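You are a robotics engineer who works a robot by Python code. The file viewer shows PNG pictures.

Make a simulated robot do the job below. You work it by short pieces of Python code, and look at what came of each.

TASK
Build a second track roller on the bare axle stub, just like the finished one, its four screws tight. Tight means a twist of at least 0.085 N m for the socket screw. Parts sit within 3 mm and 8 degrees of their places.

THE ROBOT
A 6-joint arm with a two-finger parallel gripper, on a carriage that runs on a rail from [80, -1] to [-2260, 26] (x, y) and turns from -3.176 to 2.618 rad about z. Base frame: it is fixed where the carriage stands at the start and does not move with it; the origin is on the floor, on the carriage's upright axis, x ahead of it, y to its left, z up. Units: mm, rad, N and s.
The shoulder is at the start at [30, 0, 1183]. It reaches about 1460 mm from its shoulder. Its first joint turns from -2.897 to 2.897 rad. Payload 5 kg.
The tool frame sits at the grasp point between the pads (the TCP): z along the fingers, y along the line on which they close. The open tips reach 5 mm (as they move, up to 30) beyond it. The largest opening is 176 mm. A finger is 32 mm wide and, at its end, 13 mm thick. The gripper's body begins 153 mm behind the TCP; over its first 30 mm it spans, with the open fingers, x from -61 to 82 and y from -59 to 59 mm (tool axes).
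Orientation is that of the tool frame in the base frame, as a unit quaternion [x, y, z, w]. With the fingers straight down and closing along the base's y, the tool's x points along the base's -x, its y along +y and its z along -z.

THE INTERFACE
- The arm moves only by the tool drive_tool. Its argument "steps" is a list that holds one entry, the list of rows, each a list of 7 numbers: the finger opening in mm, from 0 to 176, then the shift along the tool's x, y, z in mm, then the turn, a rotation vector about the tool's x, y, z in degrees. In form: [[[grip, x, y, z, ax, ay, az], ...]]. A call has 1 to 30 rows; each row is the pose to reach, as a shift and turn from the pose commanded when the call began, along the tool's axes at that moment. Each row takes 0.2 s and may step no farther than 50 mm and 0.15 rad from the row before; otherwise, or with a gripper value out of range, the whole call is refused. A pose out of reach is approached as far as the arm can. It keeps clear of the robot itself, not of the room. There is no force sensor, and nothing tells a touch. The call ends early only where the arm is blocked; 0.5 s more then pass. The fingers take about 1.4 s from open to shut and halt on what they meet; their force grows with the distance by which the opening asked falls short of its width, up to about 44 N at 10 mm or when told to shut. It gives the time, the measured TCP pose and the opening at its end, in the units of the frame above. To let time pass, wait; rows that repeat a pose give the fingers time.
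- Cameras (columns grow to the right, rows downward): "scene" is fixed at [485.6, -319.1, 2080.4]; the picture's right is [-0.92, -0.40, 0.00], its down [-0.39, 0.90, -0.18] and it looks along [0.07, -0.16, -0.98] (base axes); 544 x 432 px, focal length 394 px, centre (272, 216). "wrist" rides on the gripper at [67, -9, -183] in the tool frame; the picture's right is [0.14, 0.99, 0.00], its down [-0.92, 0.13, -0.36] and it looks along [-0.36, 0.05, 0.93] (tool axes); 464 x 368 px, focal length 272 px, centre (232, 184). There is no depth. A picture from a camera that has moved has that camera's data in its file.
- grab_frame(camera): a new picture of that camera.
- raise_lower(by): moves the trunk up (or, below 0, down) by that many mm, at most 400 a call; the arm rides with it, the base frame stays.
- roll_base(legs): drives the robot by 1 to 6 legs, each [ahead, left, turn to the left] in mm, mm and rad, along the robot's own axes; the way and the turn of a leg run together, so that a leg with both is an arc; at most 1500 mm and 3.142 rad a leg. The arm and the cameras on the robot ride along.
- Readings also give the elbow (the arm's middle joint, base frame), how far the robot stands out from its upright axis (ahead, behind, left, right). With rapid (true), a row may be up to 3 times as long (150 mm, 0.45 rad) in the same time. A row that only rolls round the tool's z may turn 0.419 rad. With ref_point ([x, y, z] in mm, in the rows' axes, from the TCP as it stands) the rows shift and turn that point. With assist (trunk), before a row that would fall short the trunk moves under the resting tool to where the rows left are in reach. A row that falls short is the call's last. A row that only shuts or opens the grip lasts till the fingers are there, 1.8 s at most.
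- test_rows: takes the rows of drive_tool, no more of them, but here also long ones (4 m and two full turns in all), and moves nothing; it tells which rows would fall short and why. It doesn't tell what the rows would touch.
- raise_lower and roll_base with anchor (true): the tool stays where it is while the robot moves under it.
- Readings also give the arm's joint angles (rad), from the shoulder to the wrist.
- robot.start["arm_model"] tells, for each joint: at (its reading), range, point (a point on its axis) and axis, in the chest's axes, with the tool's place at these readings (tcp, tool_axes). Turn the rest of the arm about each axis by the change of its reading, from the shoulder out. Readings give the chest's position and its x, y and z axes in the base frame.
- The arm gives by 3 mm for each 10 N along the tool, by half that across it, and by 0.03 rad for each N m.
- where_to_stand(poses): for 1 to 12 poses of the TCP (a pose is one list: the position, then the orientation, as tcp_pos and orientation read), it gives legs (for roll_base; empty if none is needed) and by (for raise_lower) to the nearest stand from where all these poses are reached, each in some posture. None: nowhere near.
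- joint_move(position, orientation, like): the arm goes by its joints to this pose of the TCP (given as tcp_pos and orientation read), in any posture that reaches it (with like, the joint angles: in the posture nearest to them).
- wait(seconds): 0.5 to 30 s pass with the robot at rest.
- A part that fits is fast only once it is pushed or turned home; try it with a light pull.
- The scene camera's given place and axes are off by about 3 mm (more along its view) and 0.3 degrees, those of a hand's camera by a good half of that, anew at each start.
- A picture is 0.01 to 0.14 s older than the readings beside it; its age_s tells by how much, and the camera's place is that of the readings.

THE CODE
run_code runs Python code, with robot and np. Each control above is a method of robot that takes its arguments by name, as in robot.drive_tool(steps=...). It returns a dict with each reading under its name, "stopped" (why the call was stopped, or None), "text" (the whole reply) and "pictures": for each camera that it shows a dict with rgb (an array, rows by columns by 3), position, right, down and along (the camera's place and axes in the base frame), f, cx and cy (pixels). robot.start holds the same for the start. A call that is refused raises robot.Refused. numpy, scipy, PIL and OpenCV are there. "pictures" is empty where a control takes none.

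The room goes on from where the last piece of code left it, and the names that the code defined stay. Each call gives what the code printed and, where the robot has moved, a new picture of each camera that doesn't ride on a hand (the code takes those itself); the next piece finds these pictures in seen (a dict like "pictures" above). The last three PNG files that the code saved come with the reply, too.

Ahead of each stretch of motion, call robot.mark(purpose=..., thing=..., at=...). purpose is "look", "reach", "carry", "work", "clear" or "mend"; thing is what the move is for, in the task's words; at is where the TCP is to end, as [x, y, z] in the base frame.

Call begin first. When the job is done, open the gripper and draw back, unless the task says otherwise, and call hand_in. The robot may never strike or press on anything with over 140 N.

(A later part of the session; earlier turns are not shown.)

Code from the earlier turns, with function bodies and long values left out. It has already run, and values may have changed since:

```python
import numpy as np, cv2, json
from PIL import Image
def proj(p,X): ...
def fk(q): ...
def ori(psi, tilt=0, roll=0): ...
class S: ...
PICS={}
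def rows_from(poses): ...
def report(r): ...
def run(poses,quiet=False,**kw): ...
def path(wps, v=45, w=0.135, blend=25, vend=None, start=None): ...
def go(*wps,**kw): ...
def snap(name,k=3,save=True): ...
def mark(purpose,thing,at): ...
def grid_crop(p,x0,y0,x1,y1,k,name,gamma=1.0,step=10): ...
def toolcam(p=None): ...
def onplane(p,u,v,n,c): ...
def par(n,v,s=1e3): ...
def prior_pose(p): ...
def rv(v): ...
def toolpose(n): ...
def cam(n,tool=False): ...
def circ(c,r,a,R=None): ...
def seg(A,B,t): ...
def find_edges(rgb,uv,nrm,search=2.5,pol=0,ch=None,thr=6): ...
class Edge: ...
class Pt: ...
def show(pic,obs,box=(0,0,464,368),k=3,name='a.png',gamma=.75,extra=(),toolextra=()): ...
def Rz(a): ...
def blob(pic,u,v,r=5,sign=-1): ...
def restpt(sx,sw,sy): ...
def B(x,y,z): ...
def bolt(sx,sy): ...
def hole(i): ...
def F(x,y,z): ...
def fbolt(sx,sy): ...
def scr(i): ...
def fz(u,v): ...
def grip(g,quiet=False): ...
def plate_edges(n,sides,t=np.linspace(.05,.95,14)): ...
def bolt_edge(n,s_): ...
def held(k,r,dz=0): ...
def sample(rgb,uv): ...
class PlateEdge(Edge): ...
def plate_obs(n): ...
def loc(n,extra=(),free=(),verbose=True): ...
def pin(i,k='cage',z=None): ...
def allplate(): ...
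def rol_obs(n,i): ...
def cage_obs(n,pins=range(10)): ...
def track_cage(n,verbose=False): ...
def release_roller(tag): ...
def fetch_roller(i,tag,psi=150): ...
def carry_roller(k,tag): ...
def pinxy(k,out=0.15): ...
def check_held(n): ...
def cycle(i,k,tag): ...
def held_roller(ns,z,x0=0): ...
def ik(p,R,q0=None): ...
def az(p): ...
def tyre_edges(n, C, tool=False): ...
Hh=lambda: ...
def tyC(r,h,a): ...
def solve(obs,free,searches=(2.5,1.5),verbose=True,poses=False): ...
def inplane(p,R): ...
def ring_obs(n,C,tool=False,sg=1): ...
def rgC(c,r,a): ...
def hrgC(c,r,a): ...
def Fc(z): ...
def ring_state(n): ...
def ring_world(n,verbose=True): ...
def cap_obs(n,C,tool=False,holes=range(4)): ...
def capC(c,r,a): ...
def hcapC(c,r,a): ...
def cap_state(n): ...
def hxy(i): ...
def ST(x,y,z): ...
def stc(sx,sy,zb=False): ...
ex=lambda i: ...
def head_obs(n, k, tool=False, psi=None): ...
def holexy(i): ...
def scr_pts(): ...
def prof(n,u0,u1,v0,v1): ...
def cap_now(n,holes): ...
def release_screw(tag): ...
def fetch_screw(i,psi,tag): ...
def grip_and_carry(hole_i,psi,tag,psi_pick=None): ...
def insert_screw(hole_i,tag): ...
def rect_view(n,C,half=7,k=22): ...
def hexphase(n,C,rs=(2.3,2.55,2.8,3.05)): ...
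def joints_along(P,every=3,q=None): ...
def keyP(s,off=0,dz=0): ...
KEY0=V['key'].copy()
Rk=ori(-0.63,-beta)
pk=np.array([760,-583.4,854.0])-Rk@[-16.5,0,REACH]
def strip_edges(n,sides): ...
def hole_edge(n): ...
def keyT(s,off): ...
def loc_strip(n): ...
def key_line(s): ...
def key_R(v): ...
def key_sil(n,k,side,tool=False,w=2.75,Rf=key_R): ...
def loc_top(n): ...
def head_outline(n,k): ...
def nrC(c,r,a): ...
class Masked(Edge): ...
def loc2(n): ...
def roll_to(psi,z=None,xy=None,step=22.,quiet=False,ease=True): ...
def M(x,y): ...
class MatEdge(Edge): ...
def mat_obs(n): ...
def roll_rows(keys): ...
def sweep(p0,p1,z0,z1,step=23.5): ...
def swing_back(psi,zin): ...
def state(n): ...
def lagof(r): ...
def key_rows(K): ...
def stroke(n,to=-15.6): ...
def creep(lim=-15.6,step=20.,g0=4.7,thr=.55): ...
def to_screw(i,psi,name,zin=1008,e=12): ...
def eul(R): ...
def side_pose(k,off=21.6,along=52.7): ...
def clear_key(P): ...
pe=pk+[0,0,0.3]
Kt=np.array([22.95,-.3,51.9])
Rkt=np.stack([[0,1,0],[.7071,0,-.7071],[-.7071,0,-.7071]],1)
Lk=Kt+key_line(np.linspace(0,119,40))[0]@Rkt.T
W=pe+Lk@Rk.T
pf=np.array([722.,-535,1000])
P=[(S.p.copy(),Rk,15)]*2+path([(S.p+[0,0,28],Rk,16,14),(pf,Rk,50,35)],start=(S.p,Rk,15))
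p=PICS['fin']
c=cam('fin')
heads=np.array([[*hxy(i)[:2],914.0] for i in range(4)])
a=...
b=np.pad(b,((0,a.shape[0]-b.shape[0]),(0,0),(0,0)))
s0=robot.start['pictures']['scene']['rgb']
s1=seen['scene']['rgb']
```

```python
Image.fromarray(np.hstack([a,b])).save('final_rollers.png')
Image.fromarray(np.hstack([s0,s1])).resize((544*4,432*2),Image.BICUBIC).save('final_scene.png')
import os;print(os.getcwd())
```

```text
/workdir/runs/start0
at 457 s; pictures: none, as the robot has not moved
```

View /workdir/runs/start0/final_rollers.png

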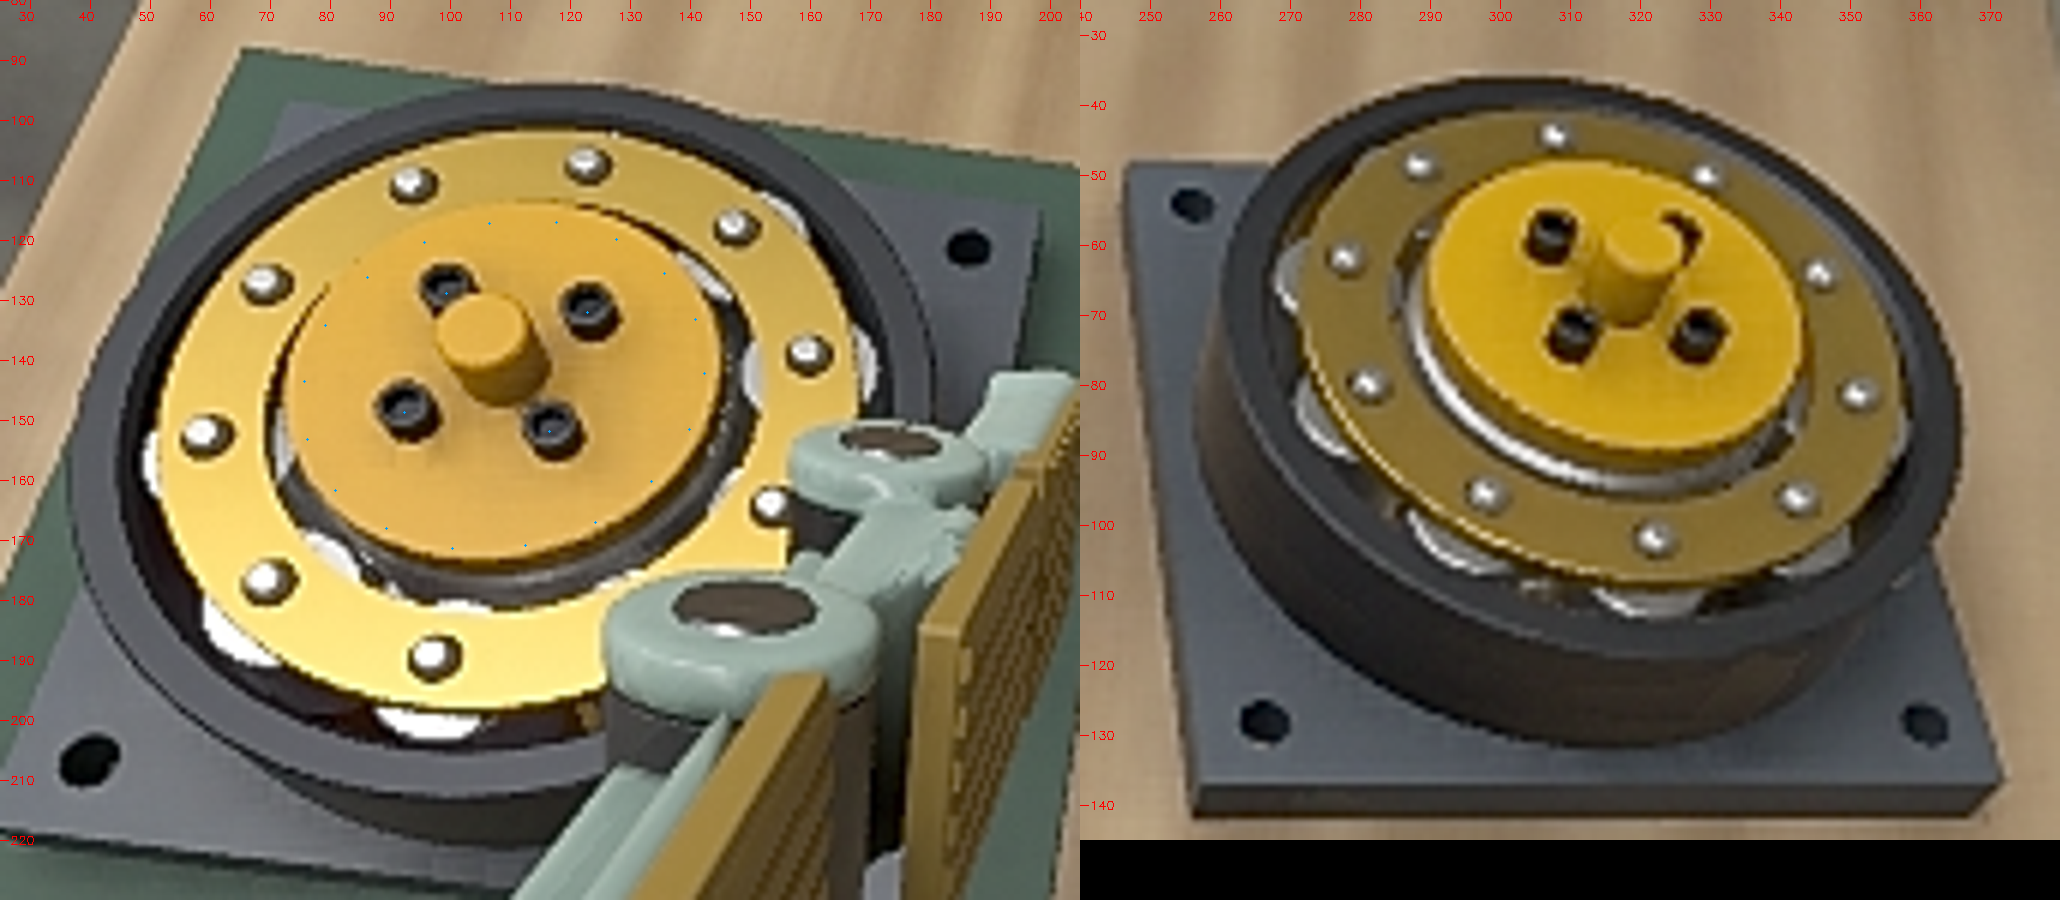

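View /workdir/runs/start0/final_scene.png

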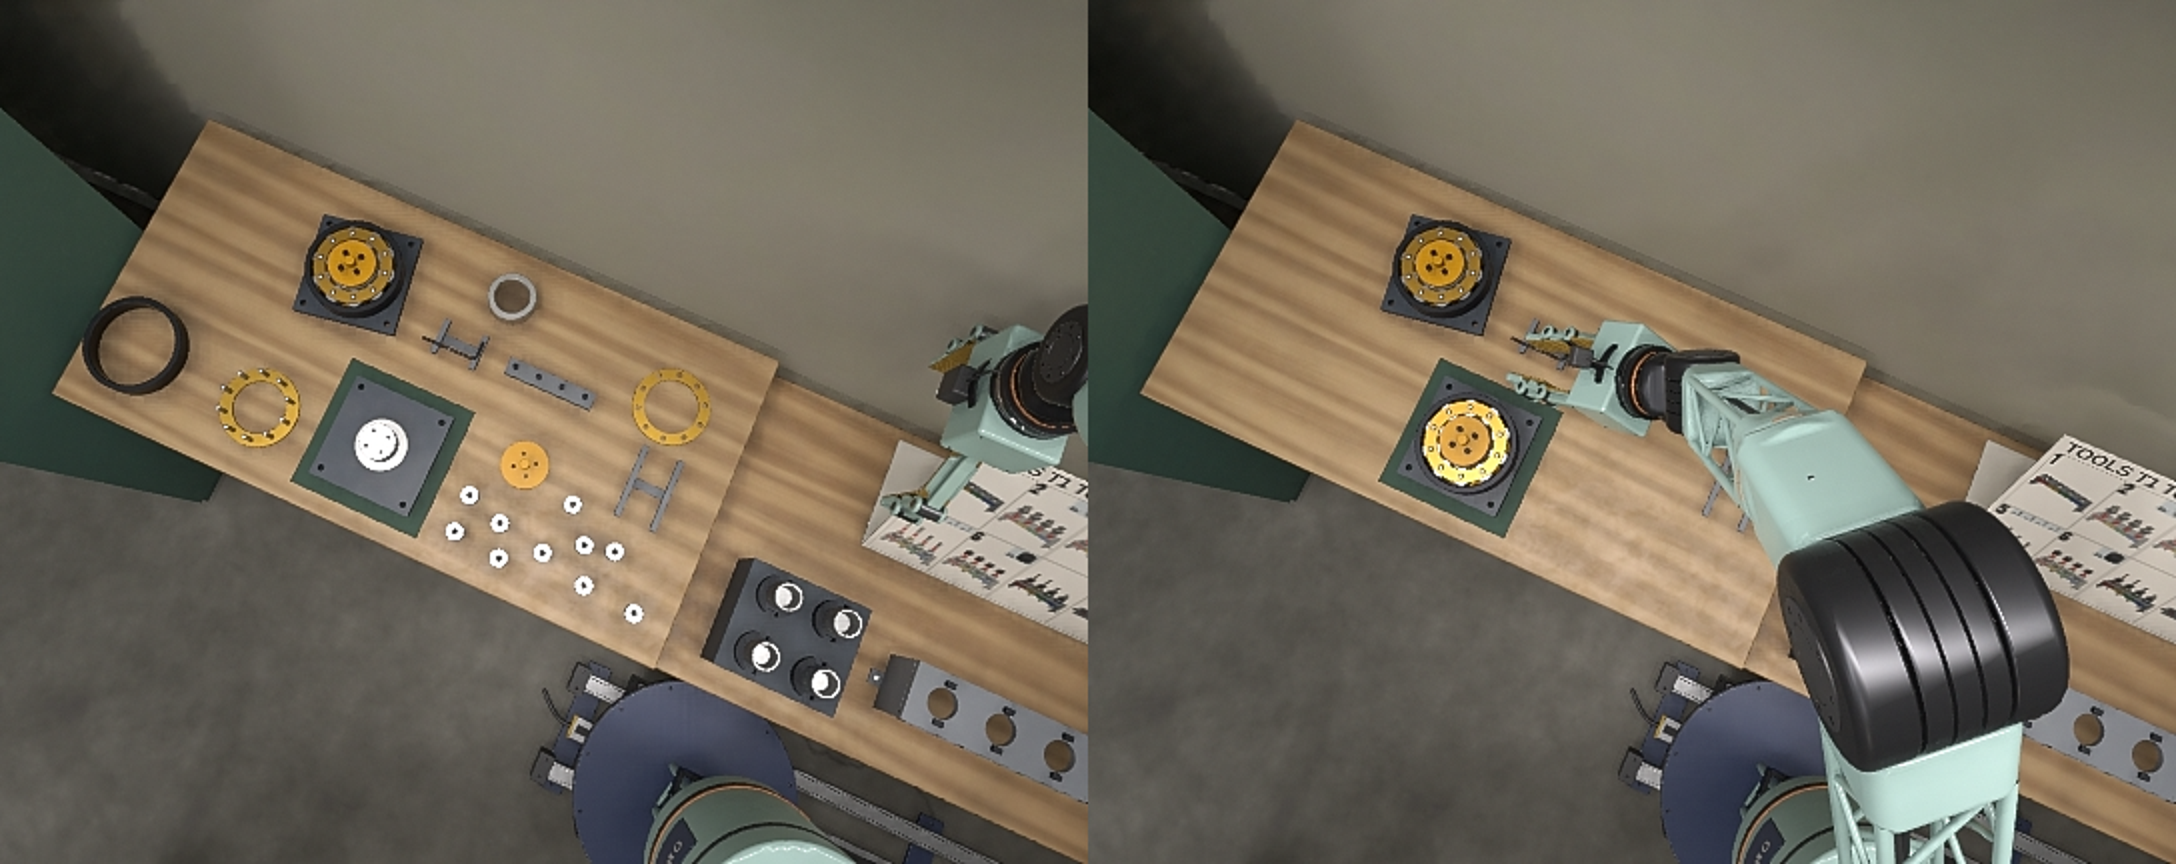

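Request:
hand_in()

```text
Handed in.
```

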